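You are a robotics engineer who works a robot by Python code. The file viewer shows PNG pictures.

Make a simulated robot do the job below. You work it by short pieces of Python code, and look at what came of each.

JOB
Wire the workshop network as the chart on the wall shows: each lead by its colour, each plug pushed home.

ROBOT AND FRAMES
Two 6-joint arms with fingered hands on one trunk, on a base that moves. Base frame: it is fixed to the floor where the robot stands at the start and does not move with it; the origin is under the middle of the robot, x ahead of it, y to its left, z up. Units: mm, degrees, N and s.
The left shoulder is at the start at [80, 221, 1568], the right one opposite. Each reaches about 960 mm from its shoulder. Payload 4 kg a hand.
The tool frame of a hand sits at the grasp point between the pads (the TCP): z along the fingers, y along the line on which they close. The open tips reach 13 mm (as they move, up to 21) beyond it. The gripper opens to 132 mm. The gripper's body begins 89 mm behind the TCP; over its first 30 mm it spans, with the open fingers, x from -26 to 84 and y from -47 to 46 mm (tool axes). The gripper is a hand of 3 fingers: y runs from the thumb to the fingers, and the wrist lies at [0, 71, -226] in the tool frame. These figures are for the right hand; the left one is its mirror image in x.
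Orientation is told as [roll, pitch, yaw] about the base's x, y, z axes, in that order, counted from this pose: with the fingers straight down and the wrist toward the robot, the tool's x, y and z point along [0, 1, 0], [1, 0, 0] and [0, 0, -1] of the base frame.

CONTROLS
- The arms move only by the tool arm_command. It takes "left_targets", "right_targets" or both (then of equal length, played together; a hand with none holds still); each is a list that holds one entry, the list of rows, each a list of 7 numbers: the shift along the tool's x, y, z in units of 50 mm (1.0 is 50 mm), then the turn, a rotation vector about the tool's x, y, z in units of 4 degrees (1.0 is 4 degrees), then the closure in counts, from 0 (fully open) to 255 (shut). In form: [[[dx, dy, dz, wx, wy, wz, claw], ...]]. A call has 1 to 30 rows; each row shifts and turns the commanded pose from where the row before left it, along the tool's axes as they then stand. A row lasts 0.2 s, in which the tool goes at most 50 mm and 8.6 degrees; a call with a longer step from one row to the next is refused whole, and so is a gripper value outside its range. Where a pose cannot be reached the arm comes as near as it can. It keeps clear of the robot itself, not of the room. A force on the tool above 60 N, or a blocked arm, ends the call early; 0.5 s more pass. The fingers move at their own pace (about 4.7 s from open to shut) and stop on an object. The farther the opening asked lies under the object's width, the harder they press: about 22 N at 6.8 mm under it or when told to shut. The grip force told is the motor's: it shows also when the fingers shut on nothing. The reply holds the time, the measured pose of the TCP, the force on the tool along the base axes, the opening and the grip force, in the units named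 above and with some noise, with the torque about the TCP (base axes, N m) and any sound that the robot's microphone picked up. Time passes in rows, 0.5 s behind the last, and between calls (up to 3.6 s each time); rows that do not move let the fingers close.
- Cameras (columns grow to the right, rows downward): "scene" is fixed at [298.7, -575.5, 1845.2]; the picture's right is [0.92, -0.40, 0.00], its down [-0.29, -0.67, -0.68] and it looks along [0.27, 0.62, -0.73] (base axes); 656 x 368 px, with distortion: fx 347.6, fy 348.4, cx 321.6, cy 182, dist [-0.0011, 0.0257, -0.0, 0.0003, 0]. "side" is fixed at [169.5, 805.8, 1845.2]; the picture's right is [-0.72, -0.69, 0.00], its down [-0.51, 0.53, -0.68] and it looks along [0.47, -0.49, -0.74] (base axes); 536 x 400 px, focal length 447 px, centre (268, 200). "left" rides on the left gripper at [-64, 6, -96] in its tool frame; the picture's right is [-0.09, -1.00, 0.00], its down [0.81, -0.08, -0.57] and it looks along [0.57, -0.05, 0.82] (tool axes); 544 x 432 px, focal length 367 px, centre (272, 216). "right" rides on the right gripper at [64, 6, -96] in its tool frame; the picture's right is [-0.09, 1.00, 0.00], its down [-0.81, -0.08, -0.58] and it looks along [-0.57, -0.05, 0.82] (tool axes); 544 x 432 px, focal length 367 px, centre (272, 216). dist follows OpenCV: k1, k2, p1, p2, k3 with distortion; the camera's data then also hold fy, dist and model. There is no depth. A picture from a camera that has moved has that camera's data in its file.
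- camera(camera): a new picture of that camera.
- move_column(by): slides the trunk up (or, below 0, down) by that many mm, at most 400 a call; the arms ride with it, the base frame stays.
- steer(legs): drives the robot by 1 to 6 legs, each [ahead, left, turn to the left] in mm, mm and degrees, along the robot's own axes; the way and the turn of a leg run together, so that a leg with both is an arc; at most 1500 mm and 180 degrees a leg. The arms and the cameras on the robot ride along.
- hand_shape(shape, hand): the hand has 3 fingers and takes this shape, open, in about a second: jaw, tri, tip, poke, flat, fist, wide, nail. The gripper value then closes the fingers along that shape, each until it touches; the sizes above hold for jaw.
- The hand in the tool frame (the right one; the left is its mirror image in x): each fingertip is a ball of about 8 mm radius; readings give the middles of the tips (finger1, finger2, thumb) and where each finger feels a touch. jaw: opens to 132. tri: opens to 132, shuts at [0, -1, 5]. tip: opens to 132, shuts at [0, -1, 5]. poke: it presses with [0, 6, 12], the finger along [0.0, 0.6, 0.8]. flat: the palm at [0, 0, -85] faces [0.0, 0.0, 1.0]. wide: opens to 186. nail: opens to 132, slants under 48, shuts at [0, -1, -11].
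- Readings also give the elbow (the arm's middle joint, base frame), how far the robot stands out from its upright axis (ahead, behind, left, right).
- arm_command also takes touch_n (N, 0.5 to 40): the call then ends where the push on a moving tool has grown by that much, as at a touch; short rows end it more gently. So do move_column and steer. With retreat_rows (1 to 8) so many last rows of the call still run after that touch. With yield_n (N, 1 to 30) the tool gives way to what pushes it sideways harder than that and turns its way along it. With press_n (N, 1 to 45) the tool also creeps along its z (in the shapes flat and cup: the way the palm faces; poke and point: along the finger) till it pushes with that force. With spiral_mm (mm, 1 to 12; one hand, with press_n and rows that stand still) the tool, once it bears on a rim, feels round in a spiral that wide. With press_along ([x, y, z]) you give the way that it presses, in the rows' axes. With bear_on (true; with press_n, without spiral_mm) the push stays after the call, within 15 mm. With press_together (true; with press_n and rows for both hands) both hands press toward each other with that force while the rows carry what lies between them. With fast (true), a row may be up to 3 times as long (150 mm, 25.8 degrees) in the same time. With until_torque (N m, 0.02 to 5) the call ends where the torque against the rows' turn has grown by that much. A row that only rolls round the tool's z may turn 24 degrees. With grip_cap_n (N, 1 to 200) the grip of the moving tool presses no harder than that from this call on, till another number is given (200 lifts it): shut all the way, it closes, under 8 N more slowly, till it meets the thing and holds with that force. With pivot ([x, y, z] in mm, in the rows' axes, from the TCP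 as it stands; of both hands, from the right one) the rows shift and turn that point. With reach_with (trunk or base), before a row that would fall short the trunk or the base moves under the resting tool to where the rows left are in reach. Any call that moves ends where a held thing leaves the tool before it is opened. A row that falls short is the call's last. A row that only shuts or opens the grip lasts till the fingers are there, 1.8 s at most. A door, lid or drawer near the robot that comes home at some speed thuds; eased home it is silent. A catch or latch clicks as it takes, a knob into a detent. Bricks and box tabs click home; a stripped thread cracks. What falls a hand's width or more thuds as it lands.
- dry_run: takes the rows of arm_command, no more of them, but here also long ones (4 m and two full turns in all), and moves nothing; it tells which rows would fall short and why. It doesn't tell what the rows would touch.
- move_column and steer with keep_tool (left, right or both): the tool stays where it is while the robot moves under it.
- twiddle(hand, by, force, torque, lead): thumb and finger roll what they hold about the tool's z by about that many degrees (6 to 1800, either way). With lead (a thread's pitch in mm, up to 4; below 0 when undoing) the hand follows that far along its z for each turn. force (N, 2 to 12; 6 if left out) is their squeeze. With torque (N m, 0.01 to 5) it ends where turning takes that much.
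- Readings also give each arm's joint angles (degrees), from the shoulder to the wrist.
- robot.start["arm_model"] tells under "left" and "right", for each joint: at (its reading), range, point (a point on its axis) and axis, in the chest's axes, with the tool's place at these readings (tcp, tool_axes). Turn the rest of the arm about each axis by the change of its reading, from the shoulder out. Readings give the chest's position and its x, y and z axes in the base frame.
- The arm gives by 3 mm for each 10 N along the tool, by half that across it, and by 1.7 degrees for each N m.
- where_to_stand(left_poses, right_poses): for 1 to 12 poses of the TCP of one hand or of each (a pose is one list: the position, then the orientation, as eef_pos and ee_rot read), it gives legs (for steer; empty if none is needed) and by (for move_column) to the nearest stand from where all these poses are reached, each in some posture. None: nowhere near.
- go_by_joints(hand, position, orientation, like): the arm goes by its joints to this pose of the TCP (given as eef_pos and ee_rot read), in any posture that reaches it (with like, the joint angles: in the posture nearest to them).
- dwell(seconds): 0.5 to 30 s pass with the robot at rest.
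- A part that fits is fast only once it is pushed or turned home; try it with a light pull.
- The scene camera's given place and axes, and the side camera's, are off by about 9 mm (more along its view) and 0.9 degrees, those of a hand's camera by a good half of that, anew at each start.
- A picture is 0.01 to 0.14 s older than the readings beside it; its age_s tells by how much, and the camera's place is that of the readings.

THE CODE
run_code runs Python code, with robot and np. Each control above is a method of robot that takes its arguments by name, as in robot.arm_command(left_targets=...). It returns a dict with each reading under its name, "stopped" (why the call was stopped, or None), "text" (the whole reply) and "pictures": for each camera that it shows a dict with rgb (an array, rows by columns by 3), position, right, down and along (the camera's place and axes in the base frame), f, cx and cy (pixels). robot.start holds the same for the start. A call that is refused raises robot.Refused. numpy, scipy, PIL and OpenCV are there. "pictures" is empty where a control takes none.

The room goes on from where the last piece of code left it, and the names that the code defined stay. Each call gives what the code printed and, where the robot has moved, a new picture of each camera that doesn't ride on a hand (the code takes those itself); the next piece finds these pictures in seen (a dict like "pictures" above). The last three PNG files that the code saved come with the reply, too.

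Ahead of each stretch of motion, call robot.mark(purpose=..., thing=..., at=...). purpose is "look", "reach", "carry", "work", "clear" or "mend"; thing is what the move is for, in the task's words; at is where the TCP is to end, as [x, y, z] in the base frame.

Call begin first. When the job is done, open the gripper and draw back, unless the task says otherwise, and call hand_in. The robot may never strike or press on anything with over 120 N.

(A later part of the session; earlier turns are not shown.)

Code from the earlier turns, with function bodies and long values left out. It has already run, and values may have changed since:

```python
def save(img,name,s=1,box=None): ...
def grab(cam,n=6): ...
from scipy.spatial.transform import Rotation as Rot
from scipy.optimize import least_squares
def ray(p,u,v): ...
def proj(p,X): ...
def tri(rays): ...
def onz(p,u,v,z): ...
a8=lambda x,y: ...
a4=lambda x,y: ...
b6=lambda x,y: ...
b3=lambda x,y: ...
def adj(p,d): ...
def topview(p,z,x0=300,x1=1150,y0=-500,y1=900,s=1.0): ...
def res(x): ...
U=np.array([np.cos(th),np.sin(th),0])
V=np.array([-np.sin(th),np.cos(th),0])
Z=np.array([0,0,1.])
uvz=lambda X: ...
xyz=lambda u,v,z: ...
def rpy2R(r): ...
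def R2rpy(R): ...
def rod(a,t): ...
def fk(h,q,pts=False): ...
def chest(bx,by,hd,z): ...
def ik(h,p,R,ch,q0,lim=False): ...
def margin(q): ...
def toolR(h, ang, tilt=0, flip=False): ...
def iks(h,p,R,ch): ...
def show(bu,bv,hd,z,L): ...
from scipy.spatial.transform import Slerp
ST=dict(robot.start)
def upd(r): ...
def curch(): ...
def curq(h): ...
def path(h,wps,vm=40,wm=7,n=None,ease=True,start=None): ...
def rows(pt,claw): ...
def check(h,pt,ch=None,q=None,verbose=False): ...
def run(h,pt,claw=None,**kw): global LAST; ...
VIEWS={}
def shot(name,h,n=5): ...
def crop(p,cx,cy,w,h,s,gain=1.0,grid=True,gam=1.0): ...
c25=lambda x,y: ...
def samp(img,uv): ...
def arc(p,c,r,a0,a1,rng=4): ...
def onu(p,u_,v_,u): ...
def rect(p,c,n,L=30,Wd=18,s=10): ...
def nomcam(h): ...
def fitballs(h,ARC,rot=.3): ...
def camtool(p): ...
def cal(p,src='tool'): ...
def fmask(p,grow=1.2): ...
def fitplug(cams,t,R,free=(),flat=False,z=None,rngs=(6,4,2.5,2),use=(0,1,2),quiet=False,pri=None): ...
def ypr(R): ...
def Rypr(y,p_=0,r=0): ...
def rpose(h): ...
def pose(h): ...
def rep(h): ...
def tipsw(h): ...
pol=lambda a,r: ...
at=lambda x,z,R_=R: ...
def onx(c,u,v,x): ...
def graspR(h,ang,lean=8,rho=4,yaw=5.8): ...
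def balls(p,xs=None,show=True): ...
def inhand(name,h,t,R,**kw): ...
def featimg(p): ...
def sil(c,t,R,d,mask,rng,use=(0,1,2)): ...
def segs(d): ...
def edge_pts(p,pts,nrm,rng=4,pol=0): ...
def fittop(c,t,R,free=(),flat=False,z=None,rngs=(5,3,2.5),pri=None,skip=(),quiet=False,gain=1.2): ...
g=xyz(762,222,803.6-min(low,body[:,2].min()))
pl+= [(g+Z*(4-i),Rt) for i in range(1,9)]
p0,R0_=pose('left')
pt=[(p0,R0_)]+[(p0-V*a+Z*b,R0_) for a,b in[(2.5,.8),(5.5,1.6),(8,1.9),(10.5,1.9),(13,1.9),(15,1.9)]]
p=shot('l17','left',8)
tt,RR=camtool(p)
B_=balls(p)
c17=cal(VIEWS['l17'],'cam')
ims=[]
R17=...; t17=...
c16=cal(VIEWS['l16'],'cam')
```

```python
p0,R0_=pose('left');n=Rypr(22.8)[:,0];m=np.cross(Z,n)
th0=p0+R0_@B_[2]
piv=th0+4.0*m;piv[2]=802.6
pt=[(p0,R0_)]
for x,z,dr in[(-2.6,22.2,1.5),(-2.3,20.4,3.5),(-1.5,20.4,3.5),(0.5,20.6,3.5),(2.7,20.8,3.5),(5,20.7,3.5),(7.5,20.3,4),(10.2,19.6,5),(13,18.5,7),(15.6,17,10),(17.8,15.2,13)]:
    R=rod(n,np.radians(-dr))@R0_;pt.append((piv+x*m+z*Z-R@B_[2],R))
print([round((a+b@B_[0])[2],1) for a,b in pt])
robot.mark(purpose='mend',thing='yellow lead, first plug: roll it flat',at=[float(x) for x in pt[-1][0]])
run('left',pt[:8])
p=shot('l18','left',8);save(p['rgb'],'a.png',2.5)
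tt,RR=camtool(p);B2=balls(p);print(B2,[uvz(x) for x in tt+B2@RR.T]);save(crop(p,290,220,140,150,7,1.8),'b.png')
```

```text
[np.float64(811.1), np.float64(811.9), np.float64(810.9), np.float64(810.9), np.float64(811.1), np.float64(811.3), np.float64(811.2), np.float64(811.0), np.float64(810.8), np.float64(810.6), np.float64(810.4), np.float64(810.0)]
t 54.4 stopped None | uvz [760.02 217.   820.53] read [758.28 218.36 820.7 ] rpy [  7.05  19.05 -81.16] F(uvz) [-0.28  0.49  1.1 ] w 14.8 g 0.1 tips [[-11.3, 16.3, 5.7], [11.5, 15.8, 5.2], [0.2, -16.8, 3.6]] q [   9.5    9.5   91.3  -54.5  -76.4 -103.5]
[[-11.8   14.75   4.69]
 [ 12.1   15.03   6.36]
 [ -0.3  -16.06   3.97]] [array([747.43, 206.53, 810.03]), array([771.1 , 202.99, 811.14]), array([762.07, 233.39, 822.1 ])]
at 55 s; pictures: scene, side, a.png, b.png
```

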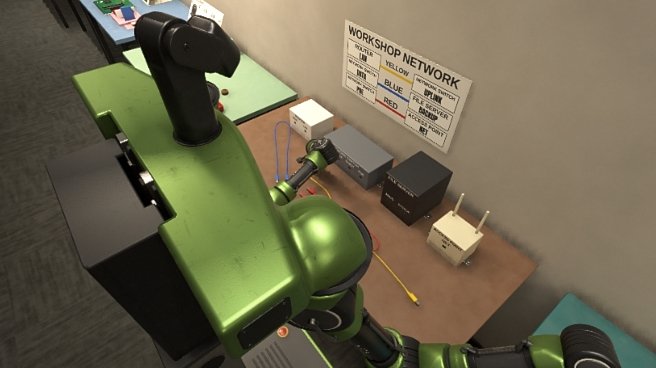

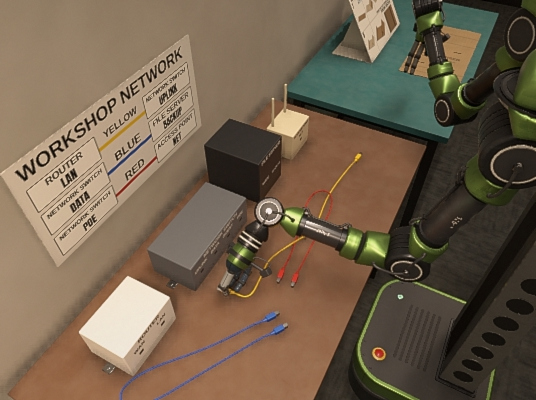

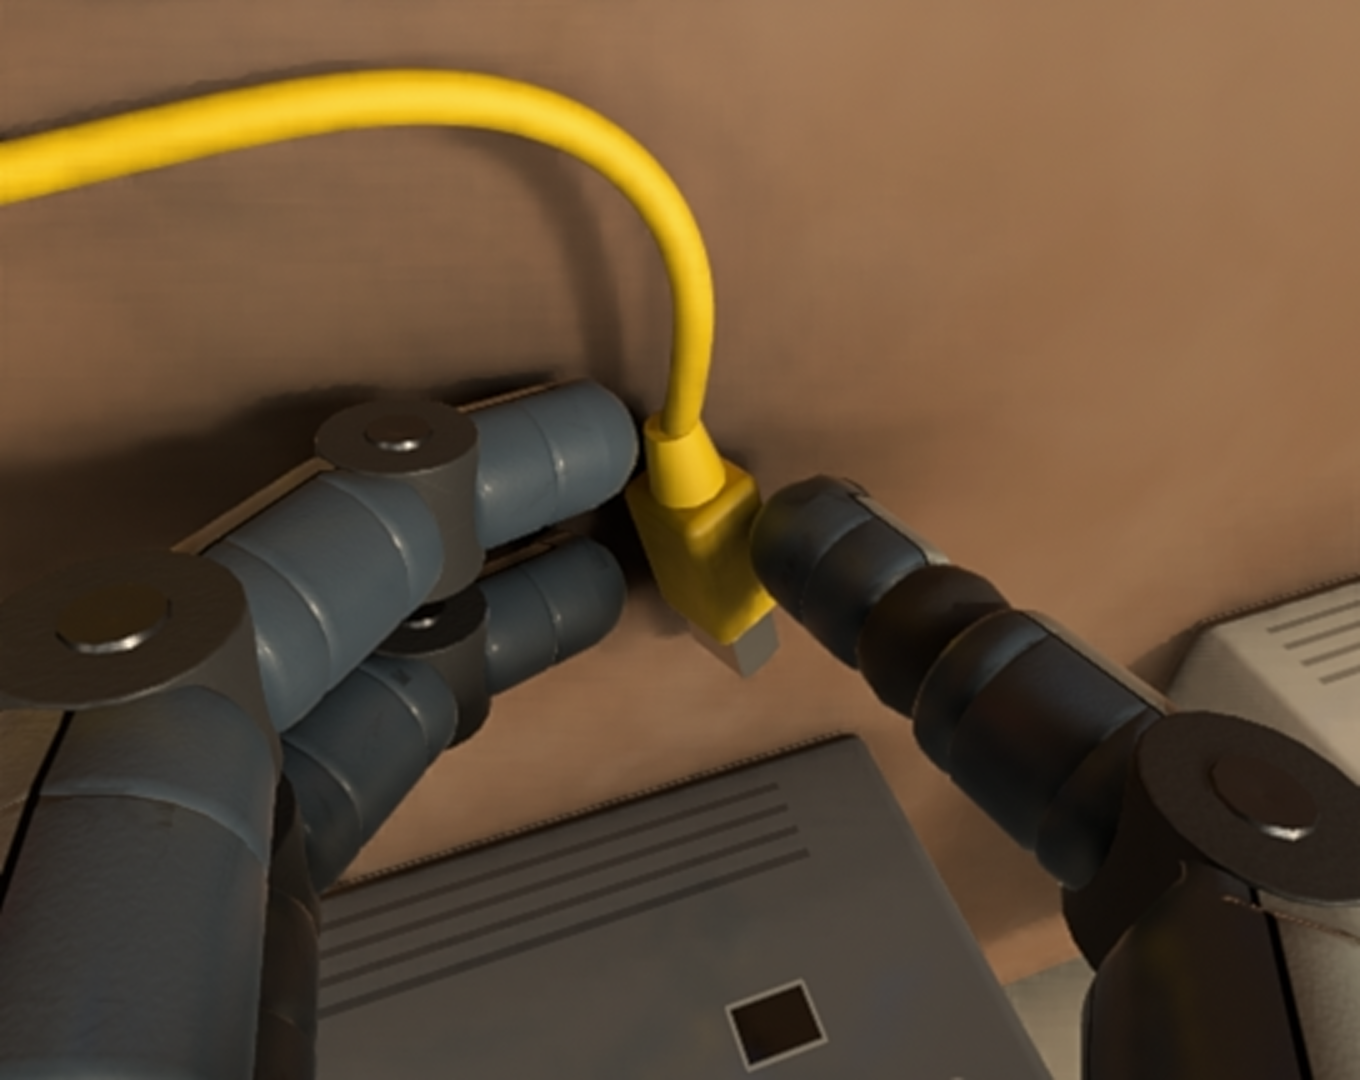

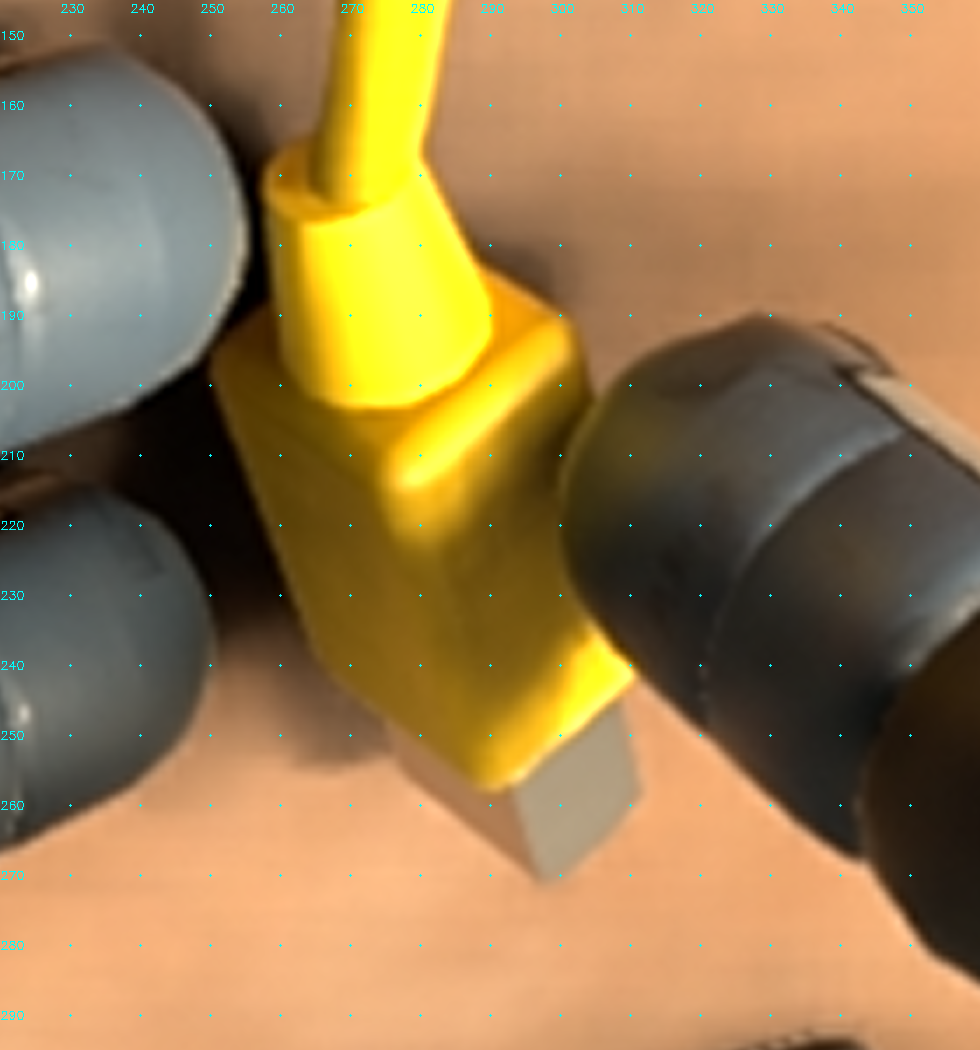

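```python
def pnp(c,obs,t,R,pri=None):
    Xs=np.array([o[0] for o in obs],float);q=np.array([o[1] for o in obs],float)
    def f(x):
        RR=Rot.from_rotvec(x[3:]).as_matrix()@R
        r=(proj(c,x[:3]+Xs@RR.T)-q).ravel()
        return np.r_[r,pri(x[:3],RR)] if pri else r
    s=least_squares(f,np.r_[t,0,0,0]);RR=Rot.from_rotvec(s.x[3:]).as_matrix()@R
    print('pnp',uvz(s.x[:3]),ypr(RR),'res',s.fun);return s.x[:3],RR
c18=cal(VIEWS['l18'],'cam')
t,R=pnp(c18,[([-24.2,6.6,5.8],(276,211)),([-24.2,6.6,-5.8],(301.5,191.5)),([-24.2,-6.6,5.8],(250.5,196.5)),([-.4,6.6,5.8],(289,257.5)),([-.4,-6.6,5.8],(266,240)),([10.7,5.75,3.9],(298,271)),([10.7,5.75,-3.9],(311.3,258)),([10.7,-5.75,3.9],(277.5,255.5))],t17,R17)
t18,R18,_=fitplug([c18],t,R,rngs=(2.5,2));save(fitplug.im,'a.png')
tt,RR=camtool(VIEWS['l18']);print((tt+B2@RR.T-t18)@R18,(tt+B2@RR.T-t)@R,uvz(t18+R18@[-17,-7.05,-6.2]),uvz(piv))
```

```text
pnp [783.41 226.2  809.26] [26.48 -2.74 66.32] res [-0.14  0.83 -0.18 -0.26 -0.06 -0.86  0.83 -0.15  0.55  0.38 -0.83 -0.37 -0.25 -0.03  0.09  0.47]
plug uvz [780.25 225.3  812.25] ypr [27.67 -1.06 65.59] {} med res 0.32 px n 175 sd [0.2  0.15 0.2  0.35 0.34 0.07]
[[-36.04  -6.19   9.88]
 [-13.6   -9.02  17.79]
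 [-15.92  14.07  -6.45]] [[-38.95  -2.64  12.59]
 [-16.33  -5.79  19.84]
 [-18.99  17.05  -4.6 ]] [763.22 224.48 802.95] [763.39 227.95 802.6 ]
at 55 s; pictures: a.png
```

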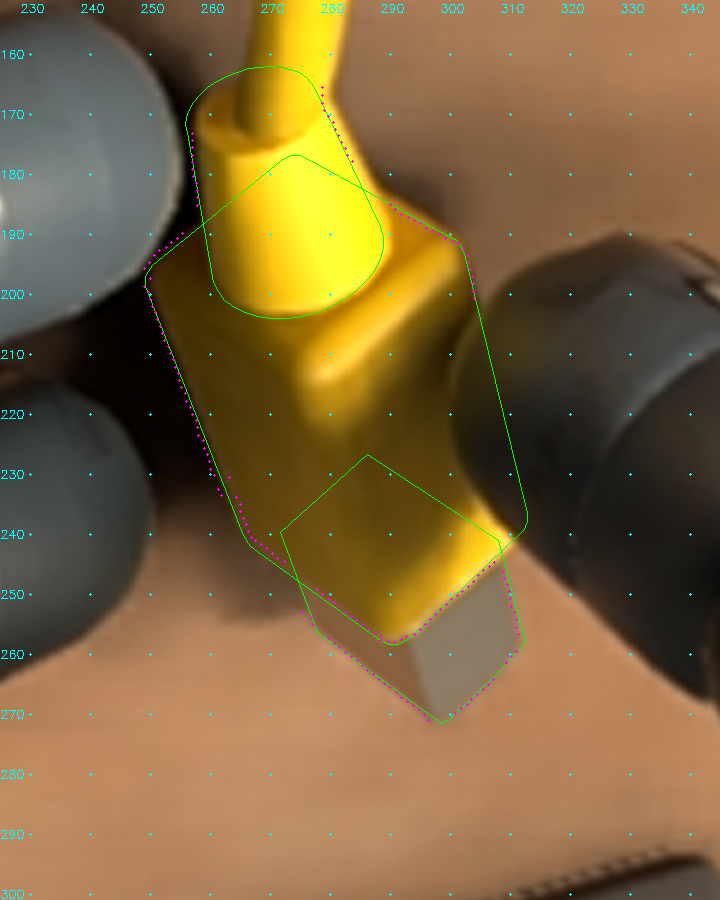

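```python
p0,R0_=pose('left');n=Rypr(27)[:,0];m=np.cross(Z,n)
th0=p0+R0_@B2[2]
piv=th0-8.3*m;piv[2]=802.6
pt=[(p0,R0_)]
for x,z,dr,dy in[(9,17.7,3,0),(11,16,6.5,1),(13.3,14,10.5,2),(15.5,12,15,4),(18,10.5,18.5,6),(20,10,20,8)]:
    R=rod(Z,np.radians(dy))@rod(Rypr(14)[:,0],np.radians(-dr))@R0_;pt.append((piv+x*m+z*Z-R@B2[2],R))
print([np.round((a+B2@b.T)[:,2],1) for a,b in pt])
run('left',pt,[226,226,226,226,212,212])
p=shot('l19','left',8);save(p['rgb'],'a.png',2.5)
tt,RR=camtool(p);B2=balls(p);print(B2,[uvz(x) for x in tt+B2@RR.T]);save(crop(p,280,220,140,150,7,1.8),'b.png')
```

```text
[array([810. , 811.1, 822.1]), array([809.7, 810.9, 820.3]), array([809.7, 811.1, 818.6]), array([809.7, 811.3, 816.6]), array([810. , 811.8, 814.6]), array([810.3, 812.3, 813.1]), array([810.6, 812.6, 812.6])]
t 56.6 stopped None | uvz [759.43 229.86 817.32] read [758.56 230.43 816.4 ] rpy [  8.85  -0.78 -72.81] F(uvz) [-0.52  0.35  0.8 ] w 22.3 g 0.0 tips [[-11.8, 20.7, 5.4], [11.4, 19.3, 4.9], [0.5, -20.1, 4.0]] q [  18.7   14.7   89.4  -34.7  -83.9 -106.6]
    left_touch [[-16.1, 20.1, 13.9], None, None]
[[-11.8   20.23   4.97]
 [ 12.1   18.28   6.6 ]
 [ -0.3  -19.3    4.04]] [array([749.06, 209.26, 810.86]), array([772.87, 211.86, 812.91]), array([759.25, 249.1 , 813.02])]
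at 57 s; pictures: scene, side, a.png, b.png
```

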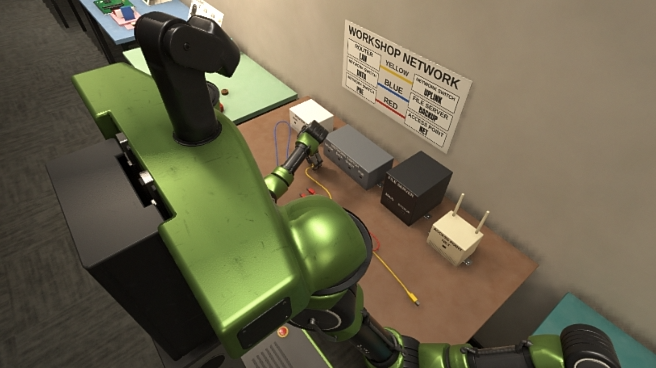

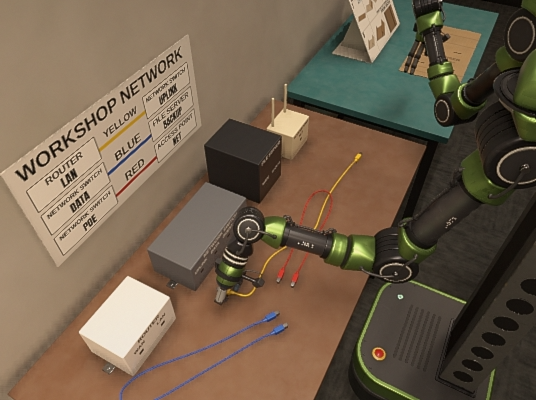

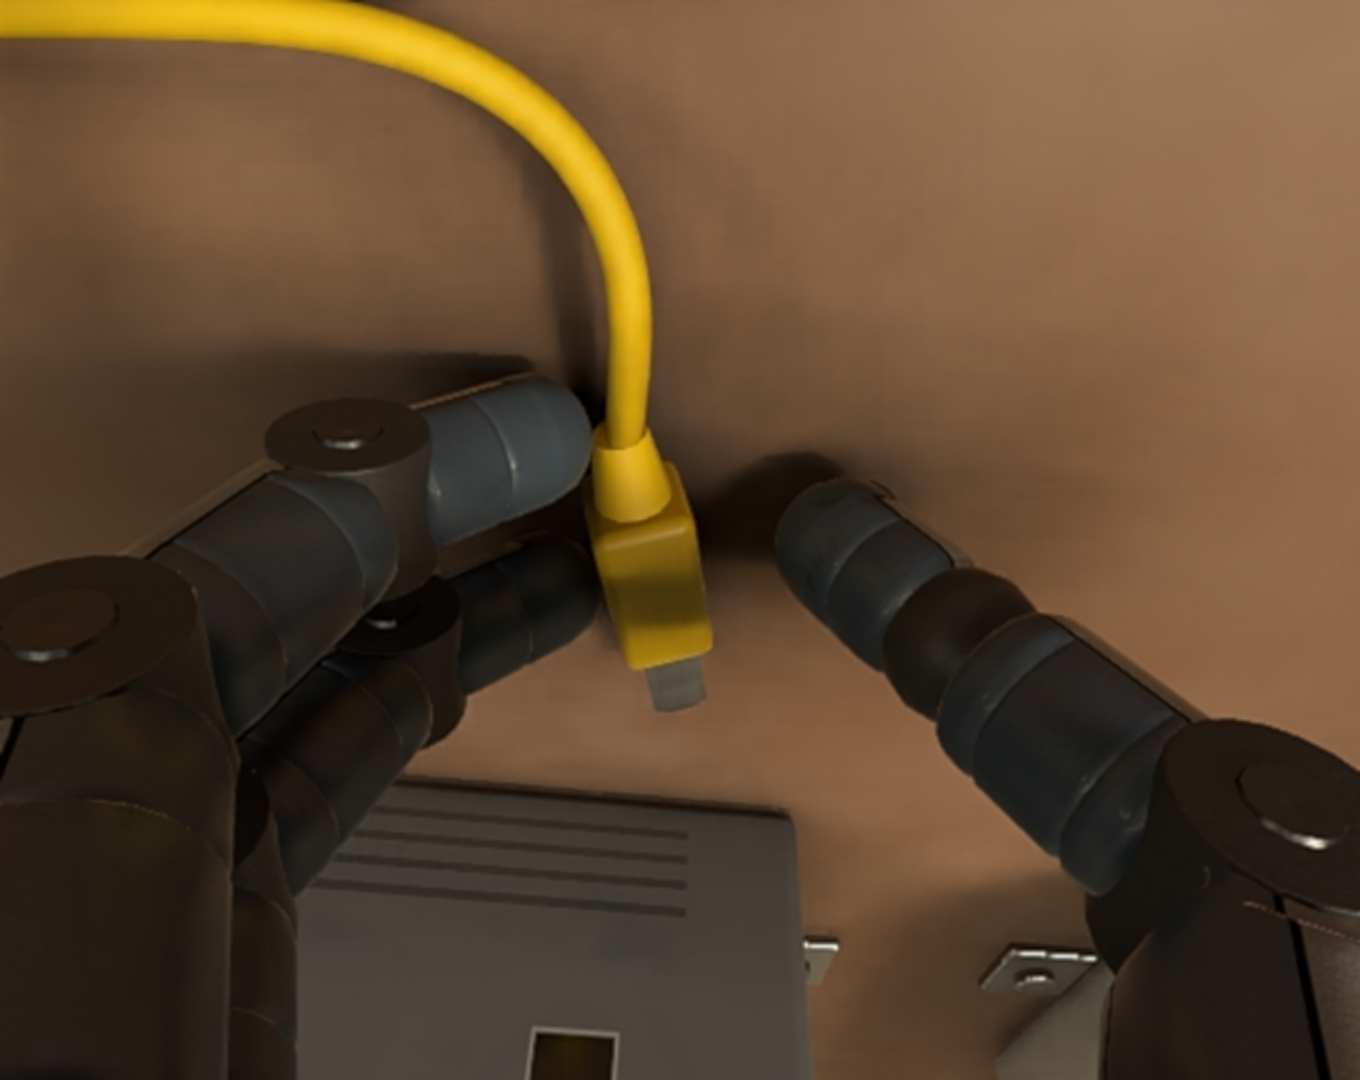

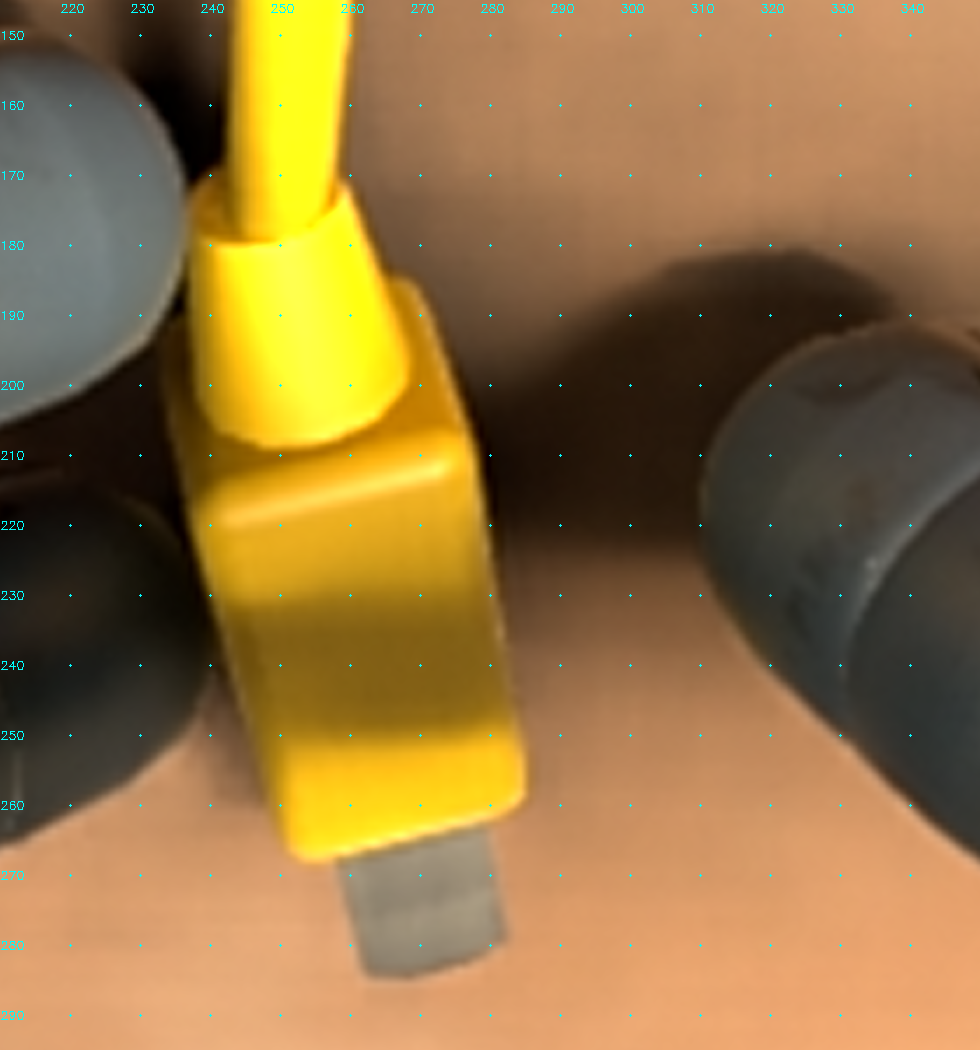

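```python
c19=cal(VIEWS['l19'],'cam')
t,R=pnp(c19,[([-24.2,6.6,5.8],(239.5,217)),([-24.2,6.6,-5.8],(276.5,208.5)),([-24.2,-6.6,-5.8],(268.5,185.5)),([-.4,6.6,5.8],(251.5,267.5)),([-.4,6.6,-5.8],(284.3,259)),([10.7,5.75,3.9],(262,284)),([10.7,5.75,-3.9],(282.5,279))],t18,R18)
t19,R19,_=fitplug([c19],t,R,rngs=(2.5,2));save(fitplug.im,'a.png')
tb,Rb,_=fittop(c19,t19,R19,skip=(3,),rngs=(2.5,2))
tt,RR=camtool(VIEWS['l19']);print((tt+B2@RR.T-t19)@R19)
# port from three views
PU=[ray(c16,309,414.8),ray(c17,337.9,392.8),ray(c18,310.6,410.2)]
print(uvz(tri(PU+[ray(cal(VIEWS['l1'],'cam'),372.4,322.4),ray(cal(VIEWS['l2'],'cam'),388,255.2)])[0]))
print([uvz(onu(c16,*q,841.5)) for q in[(290.2,406.9),(318,394.1),(327.9,415.1),(299.9,428.6)]])
print([uvz(onz(c16,*q,802.6)) for q in[(140,360.5),(328,291.5)]],[uvz(onz(c19,*q,802.6)) for q in[(165,313.5),(312,325.5)]])
```

```text
pnp [782.44 228.98 809.65] [29.59 -2.69 76.85] res [ 0.28 -0.06 -0.43  0.17 -0.19 -0.53  0.88 -0.23 -0.01  0.7  -0.13 -0.09 -0.41  0.05]
plug uvz [783.05 228.97 809.53] ypr [30.07 -3.18 76.12] {} med res 0.17 px n 199 sd [0.18 0.07 0.16 0.22 0.31 0.12]
plug uvz [778.42 228.73 813.15] ypr [29.67  0.2  76.9 ] {} res 0.26 sd [0.39 0.18 0.32 1.02 0.63 0.17]
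[[-37.68   0.77  11.17]
 [-13.89   0.66  14.63]
 [-17.83  10.45 -23.59]]
[843.67 221.24 851.21]
[array([841.5 , 214.88, 845.92]), array([841.5 , 227.67, 845.9 ]), array([841.5 , 227.57, 854.67]), array([841.5 , 215.09, 854.7 ])]
[array([839.2 , 160.74, 802.6 ]), array([841.66, 256.05, 802.6 ])] [array([844.51, 185.17, 802.6 ]), array([844.23, 258.4 , 802.6 ])]
at 57 s; pictures: a.png
```

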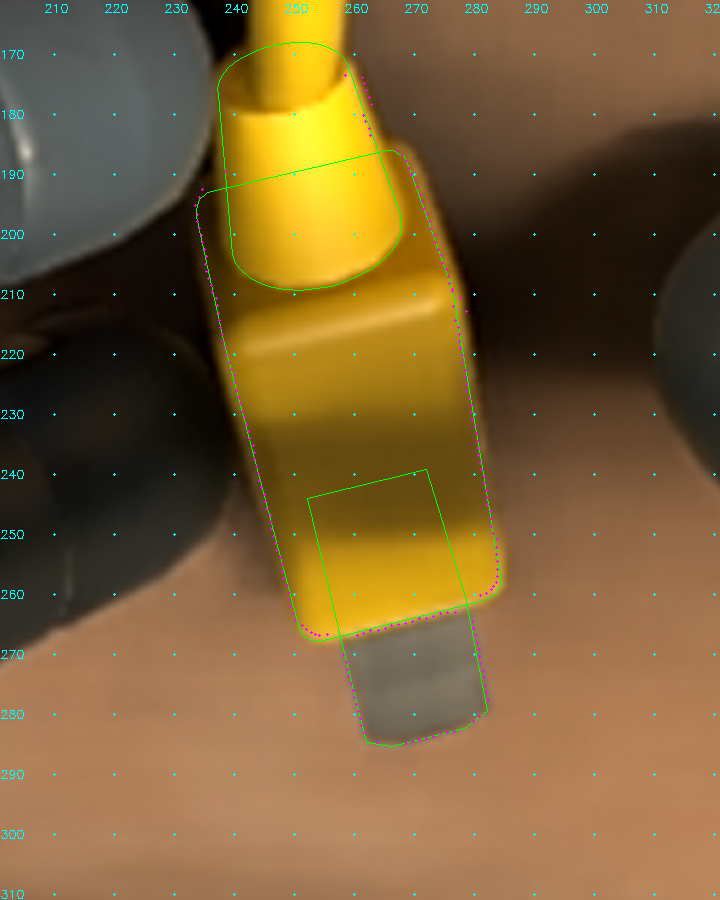

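```python
p0,R0_=pose('left');m=-R0_[:,1]
R=rod(Z,np.radians(3))@R0_
g=p0-3*m+0.2*Z+1.5*Rypr(27)[:,0]
pt=[(p0,R0_),(g,R),(g,R),(g,R),(g,R),(g,R)]
robot.mark(purpose='reach',thing='yellow lead, first plug',at=[float(x) for x in g])
run('left',pt,255,grip_cap_n=8)
p=shot('l20','left',8);c20=cal(p,'cam');tt,RR=camtool(p);B2=balls(p);print(B2)
t20,R20,_=fitplug([c20],t19,R19,rngs=(8,6,4,2.5,2));save(np.hstack([fitplug.im,crop(p,272,220,120,150,6,1.8)]),'a.png');print((tt+B2@RR.T-t20)@R20,RR.T@R20)
```

```text
t 57.8 stopped None | uvz [761.3  227.44 817.42] read [761.   227.67 816.5 ] rpy [  9.02  -1.09 -70.02] F(uvz) [ 0.26 -0.91 -0.6 ] w 9.1 g 7.8 tips [[-12.3, 12.6, 4.8], [11.2, 12.7, 4.8], [-0.2, -12.8, 3.6]] q [  18.2   15.3   88.8  -35.5  -85.7 -103.7]
    left_mean force [-0.28, -0.06, 0.61]
    left_touch [[-11.7, 6.8, 5.1], [10.1, 6.8, 5.0], [0.6, -5.7, 3.3]]
    right_mean force [-0.16, -0.31, 0.18]
[[-11.8   12.24   4.89]
 [ 12.1   12.6    3.88]
 [ -0.3  -13.31   6.23]]
plug uvz [782.23 232.4  811.69] ypr [30.23 -2.7  87.53] {} med res 0.45 px n 136 sd [0.5  0.23 0.46 0.55 0.34 0.12]
[[-34.42   0.49   9.81]
 [-11.19   3.95  14.4 ]
 [-18.5    0.72 -13.28]] [[ 0.98  0.1   0.18]
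 [-0.18 -0.02  0.98]
 [ 0.1  -0.99  0.  ]]
at 58 s; pictures: scene, side, a.png
```

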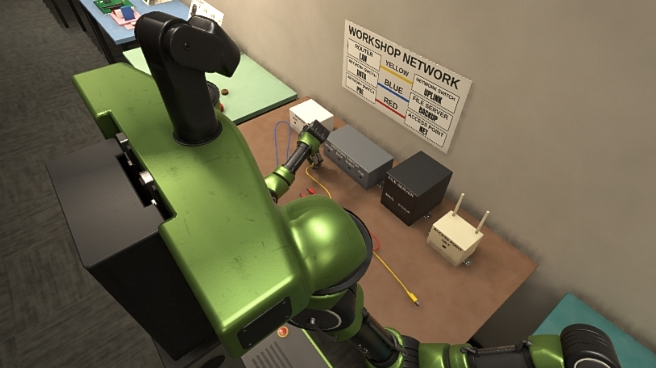

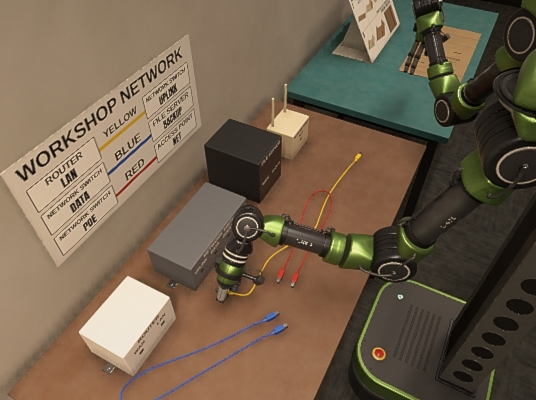

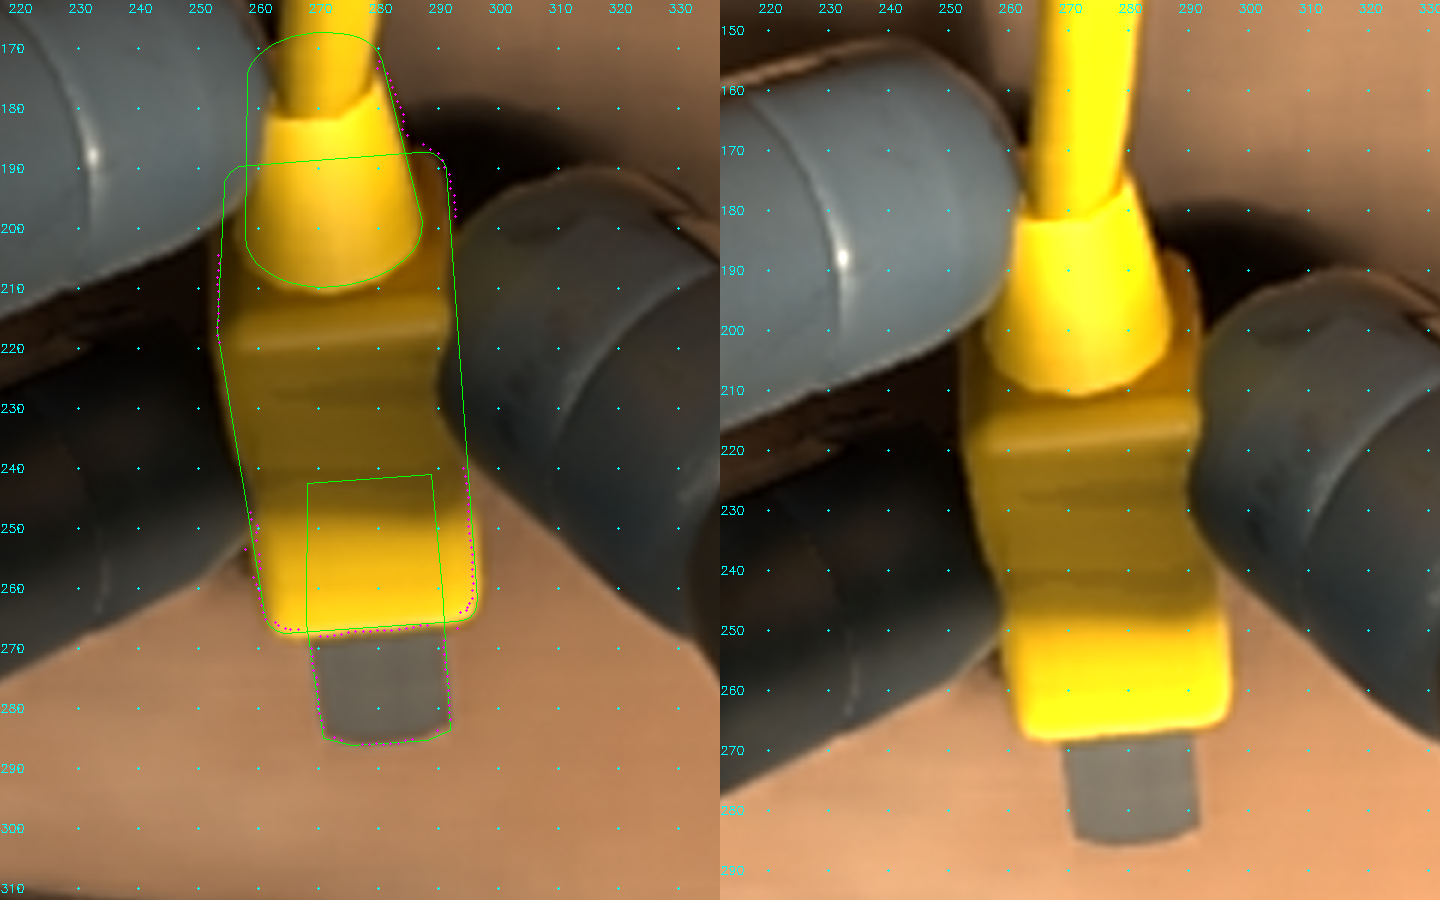

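```python
tb,Rb,_=fittop(c20,t20,R20,skip=(3,),rngs=(2.5,2))
tt,RR=camtool(VIEWS['l20'])
gt=RR.T@((t20+tb)/2-tt);gR=RR.T@Slerp([0,1],Rot.from_matrix([R20,Rb]))(.5).as_matrix();print(gt,gR)
PORT={'UPLINK':xyz(842.5,221.3,850.5),'LAN':xyz(842.5,392,850.5),'DATA':xyz(842.5,155,850.5),'POE':xyz(842.5,22,850.5),'BACKUP':xyz(842.5,-204,850.5),'NET':xyz(842.5,-386,850.5)}
MX=np.diag([-1.,1,1]);MZ=np.diag([1.,1,-1])
def inspose(h,k,gt,gR,gap=0,dl=7,dz=0):
    Rp=Rypr(15.7,0,dl if h=='left' else 180-dl);Rt=Rp@gR.T
    return PORT[k]-gap*U+dz*Z-Rt@gt,Rt
G={'left':(gt,gR),'right':(MX@gt,MX@gR@MZ)}
TT=[('left','UPLINK'),('left','LAN')]+[('right',k) for k in('DATA','POE','BACKUP','NET')]
TT=[(h,k+s,inspose(h,k,*G[h],g_,7,dz)) for h,k in TT for s,g_,dz in(('',0,0),('-pre',50,15))]
TT+=[('left','yelB',(xyz(640,-410,818),graspR('left',-82,9,0,8))),('right','red',(xyz(640,105,818),graspR('right',107,9,0,8))),('right','blueA',(xyz(630,245,818),graspR('right',-107,9,0,8))),('right','blueB',(xyz(595,265,818),graspR('right',-107,9,0,8)))]
def show2(bu,bv,hd,z,TT):
    b=xyz(bu,bv,0);ch=chest(b[0],b[1],hd,z);print('stand',bu,bv,hd,z)
    for h,k,(p,R) in TT:
        s=[q for q in iks(h,p,R,ch) if q[4]<0 and q[2]>10]
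        print('  ',h,k,[(np.round(q).astype(int).tolist(),int(margin(q)),np.round(uvz(ch[0]+ch[1]@fk(h,q,True)[2][2])).tolist()) for q in s])
show2(230,10,15.7,1290,TT)
show2(195,120,15.7,1346,TT)
p_,R_=inspose('left','UPLINK',gt,gR)
for nm,x in[('knuckle',[0,-45.5,-42.3]),('body',[0,-47,-100]),('bodyF',[28,0,-100]),('flange',[34,15,-160]),('wrist',[0,71,-226]),('cam',[-67,6,-92]),('dip',[22,26,-14])]: print(nm,uvz(p_+R_@x))
```

```text
plug uvz [781.15 232.05 812.68] ypr [29.61 -0.38 84.44] {} res 0.16 sd [0.5  0.25 0.41 1.07 0.72 0.25]
[19.62 -3.35  8.35] [[ 0.98  0.12  0.18]
 [-0.17 -0.05  0.98]
 [ 0.12 -0.99 -0.02]]
stand 230 10 15.7 1290
   left UPLINK [([24, 21, 75, 43, -99, -107], 16, [466.0, 298.0, 954.0])]
   left UPLINK-pre [([26, 14, 88, 44, -104, -104], 10, [424.0, 286.0, 935.0])]
   left LAN [([39, 39, 45, 40, -100, -126], 15, [519.0, 397.0, 1024.0])]
   left LAN-pre [([42, 30, 63, 41, -109, -122], 6, [476.0, 378.0, 985.0])]
   right DATA [([-18, 18, 80, 35, -73, -74], 41, [454.0, -166.0, 944.0])]
   right DATA-pre [([-20, 10, 93, 34, -76, -69], 38, [410.0, -176.0, 928.0])]
   right POE [([-2, 14, 85, 40, -84, -85], 31, [438.0, -206.0, 935.0])]
   right POE-pre [([-2, 6, 98, 40, -87, -82], 27, [391.0, -208.0, 922.0])]
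   right BACKUP [([24, 21, 75, 43, -99, -107], 16, [467.0, -280.0, 954.0])]
   right BACKUP-pre [([26, 14, 88, 44, -104, -105], 10, [425.0, -267.0, 935.0])]
   right NET [([40, 41, 41, 39, -99, -128], 15, [524.0, -388.0, 1034.0])]
   right NET-pre [([43, 32, 60, 40, -109, -124], 6, [480.0, -368.0, 992.0])]
   left yelB [([-65, 48, 44, -28, -61, -120], 41, [438.0, -45.0, 1067.0])]
   right red [([-46, 3, 114, -17, -80, -143], 28, [351.0, -171.0, 918.0])]
   right blueA [([-49, 39, 61, 40, -115, 89], 0, [484.0, -12.0, 1021.0])]
   right blueB [([-53, 37, 63, 41, -113, 93], 2, [467.0, -6.0, 1015.0])]
stand 195 120 15.7 1346
   left UPLINK [([11, 22, 64, 43, -83, -104], 32, [449.0, 373.0, 1013.0])]
   left UPLINK-pre [([12, 13, 79, 42, -88, -100], 26, [396.0, 366.0, 990.0])]
   left LAN [([28, 35, 43, 42, -88, -122], 26, [493.0, 455.0, 1060.0])]
   left LAN-pre [([30, 24, 63, 42, -97, -117], 18, [438.0, 435.0, 1020.0])]
   right DATA [([-5, 20, 66, 41, -73, -92], 42, [443.0, -88.0, 1009.0])]
   right DATA-pre [([-5, 12, 81, 40, -77, -87], 37, [389.0, -91.0, 987.0])]
   right POE [([10, 22, 64, 43, -82, -103], 32, [448.0, -133.0, 1012.0])]
   right POE-pre [([11, 13, 80, 42, -88, -100], 27, [395.0, -125.0, 989.0])]
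   right BACKUP [([32, 44, 27, 41, -85, -130], 24, [519.0, -254.0, 1102.0])]
   right BACKUP-pre [([35, 30, 55, 41, -97, -123], 17, [456.0, -227.0, 1039.0])]
   right NET []
   right NET-pre []
   left yelB []
   right red [([-28, -5, 114, -6, -68, -158], 14, [279.0, -100.0, 969.0])]
   right blueA [([-39, 28, 69, 37, -119, 79], -4, [441.0, 31.0, 1035.0])]
   right blueB [([-43, 26, 73, 38, -118, 84], -2, [422.0, 34.0, 1026.0])]
knuckle [824.27 276.08 813.16]
body [817.33 332.97 820.04]
bodyF [836.6  327.92 871.  ]
flange [832.39 384.92 895.37]
wrist [781.29 437.2  952.85]
cam [743.73 309.93 857.65]
dip [836.98 238.63 882.69]
at 58 s; pictures: none, as the robot has not moved
```

```python
pre=inspose('left','UPLINK',gt,gR,30,8,10)
p0,R0_=pose('left')
Rh=Slerp([0,1],Rot.from_matrix([R0_,pre[1]]))
pl=path('left',[(p0+Z*18,Rh(.03).as_matrix()),(xyz(775,224,868),Rh(.3).as_matrix())],vm=15,wm=6);check('left',pl)
robot.mark(purpose='carry',thing='yellow lead, first plug, to switch UPLINK',at=[float(x) for x in pre[0]])
run('left',pl)
LAST=upd(robot.steer(legs=[[35,220,0]],keep_tool='left'));rep('left')
LAST=upd(robot.move_column(by=-52,keep_tool='left'));rep('left');print(ST['robot x, y, heading'],uvz(curch()[0]))
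p=shot('l21','left',8);save(p['rgb'],'a.png',2.5)
```

```text
left rows 7 maxstep 11 min margin 20.0 err 0.0 end [  28.   23.   87.  -10.  -95. -114.] max dq [2. 2. 2. 6. 2. 3.]
t 59.6 stopped None | uvz [774.87 224.33 866.9 ] read [774.07 225.03 867.6 ] rpy [ 10.36 -24.2  -74.24] F(uvz) [0.45 0.5  0.1 ] w 9.2 g 8.1 tips [[-12.3, 12.6, 4.8], [11.2, 12.7, 4.8], [-0.1, -12.5, 3.2]] q [  27.9   22.9   87.4  -10.3  -95.2 -114.6]
    left_touch [[-12.4, 6.7, 4.0], [10.0, 6.8, 5.6], [0.5, -5.9, 3.9]]
t 65.0 stopped None | uvz [775.64 223.39 866.7 ] read [774.84 225.54 867.7 ] rpy [ 10.52 -23.98 -74.4 ] F(uvz) [-0.19 -0.67 -1.  ] w 9.2 g 7.4 tips [[-12.3, 12.6, 4.8], [11.2, 12.7, 4.8], [-0.1, -12.5, 3.2]] q [   2.8    9.2  106.9  -16.3 -106.1  -93.1]
    left_touch [[-11.7, 7.0, 5.2], [9.5, 5.9, 4.9], [0.8, -6.2, 3.6]]
t 66.4 stopped None | uvz [775.86 223.47 867.  ] read [775.06 225.58 868.  ] rpy [ 10.6  -23.96 -74.44] F(uvz) [-0.55 -0.47 -0.8 ] w 9.2 g 7.9 tips [[-12.3, 12.6, 4.8], [11.2, 12.7, 4.8], [-0.1, -12.5, 3.2]] q [   2.7   12.5  112.2  -17.3 -114.2  -95.7]
    left_touch [[-12.0, 7.1, 4.2], [10.4, 6.4, 4.9], [1.6, -5.9, 3.2]]
[219.2, 71.1, 15.4] [ 233.28    9.53 1295.  ]
at 66 s; pictures: scene, side, a.png
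```

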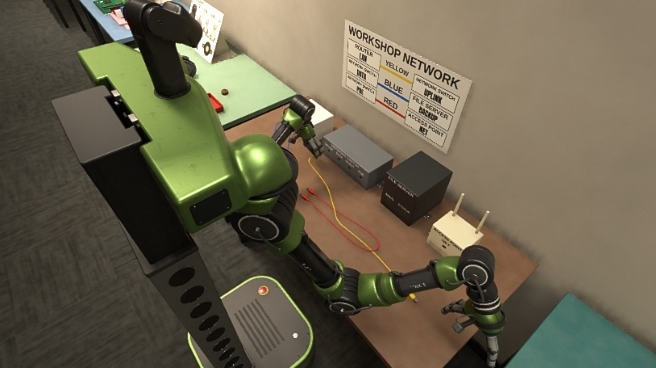

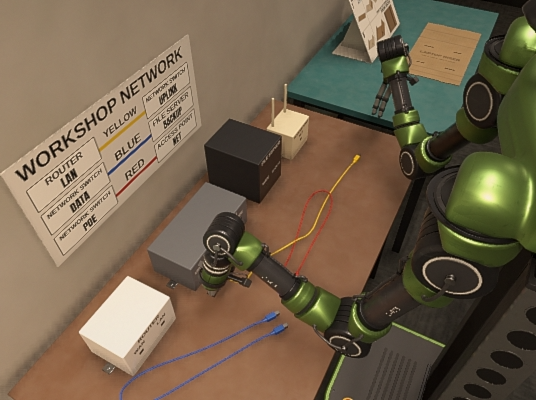

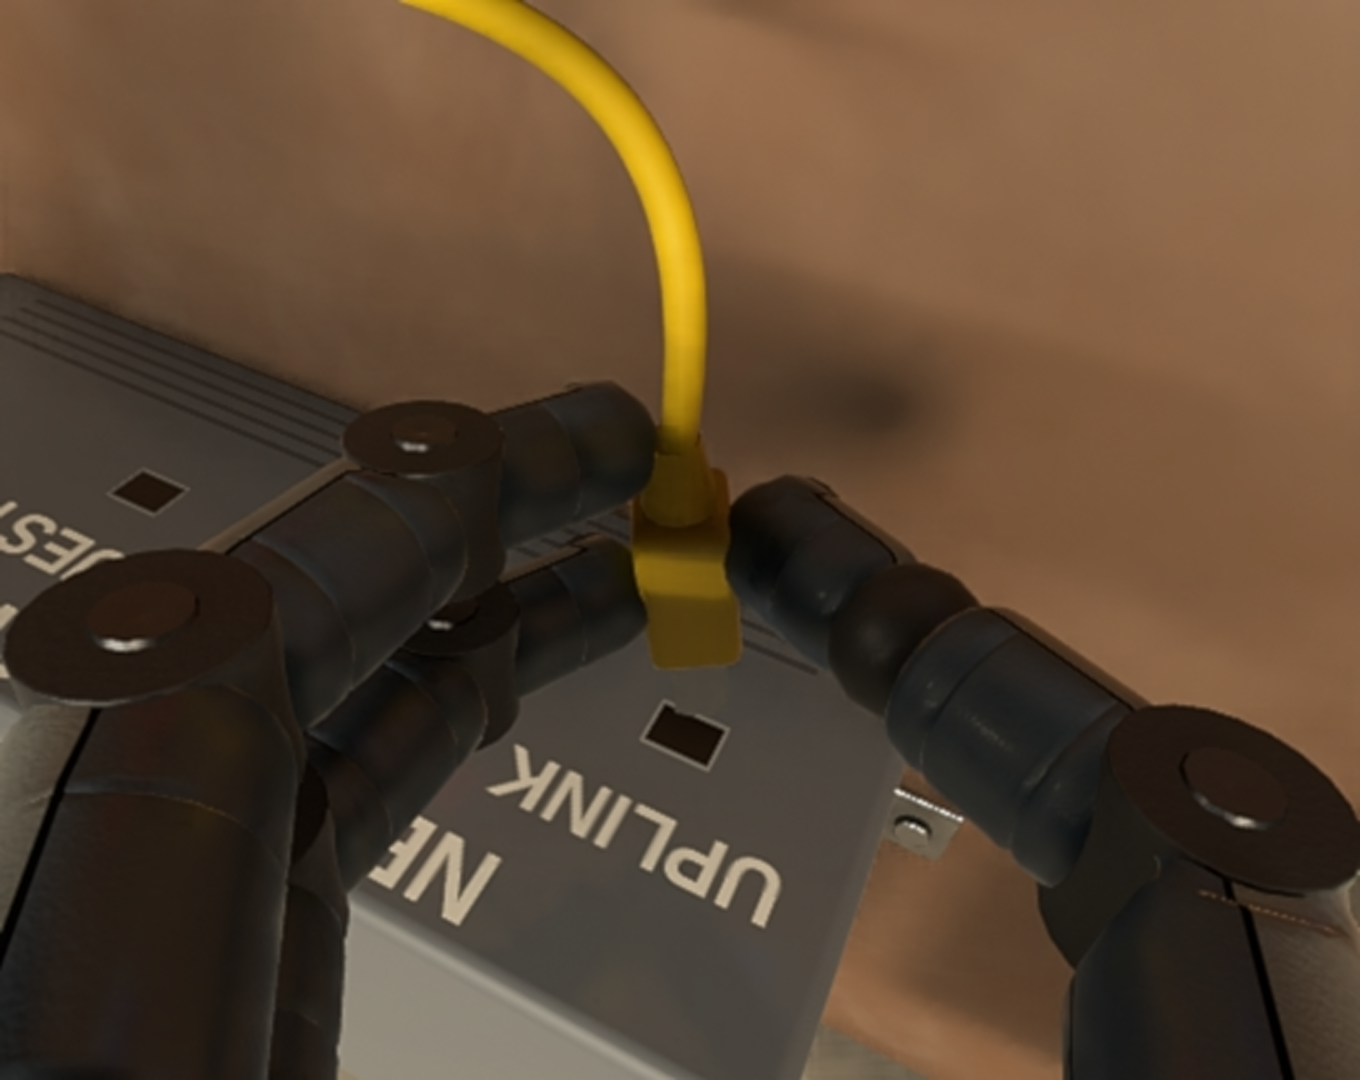

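```python
c21=cal(VIEWS['l21'],'cam');print(uvz(onu(c21,274.3,294.3,842.5)),uvz(tri(PU+[ray(c21,274.3,294.3)])[0]))
pre=inspose('left','UPLINK',gt,gR,30,8,6)
p0,R0_=pose('left');Rh=Slerp([0,1],Rot.from_matrix([R0_,pre[1]]))
best=None
for ex in(0,3,6,9,12):
    pl=path('left',[(p0+(pre[0]-p0)*.55,Rh(.4).as_matrix()@rod([0,1,0],np.radians(ex))),pre],vm=15,wm=6);Q=check('left',pl)
    if min(margin(q) for q in Q[1:])>=min(margin(Q[0]),1.0): best=pl;break
if best:
    run('left',best)
    p=shot('l22','left',10);save(p['rgb'],'a.png',2.5);save(crop(p,280,250,130,170,6,2.0),'b.png')
```

```text
[842.5  221.89 849.74] [841.55 221.26 851.23]
left rows 12 maxstep 3 min margin 1.2 err 0.0 end [  25.   17.   82.   42. -101. -106.] max dq [3. 1. 4. 7. 1. 2.]
t 69.8 stopped None | uvz [791.71 227.6  857.68] read [790.49 228.   856.9 ] rpy [  49.08  -75.62 -116.99] F(uvz) [-0.09 -0.7  -0.2 ] w 9.4 g 7.7 tips [[-12.3, 12.6, 4.8], [11.2, 12.7, 4.8], [-0.1, -12.5, 3.2]] q [  25.1   15.9   83.5   42.5 -101.6 -105.3]
    left_touch [[-12.2, 6.5, 5.3], [9.6, 7.2, 5.3], [1.6, -6.2, 2.3]]
at 70 s; pictures: scene, side, a.png, b.png
```

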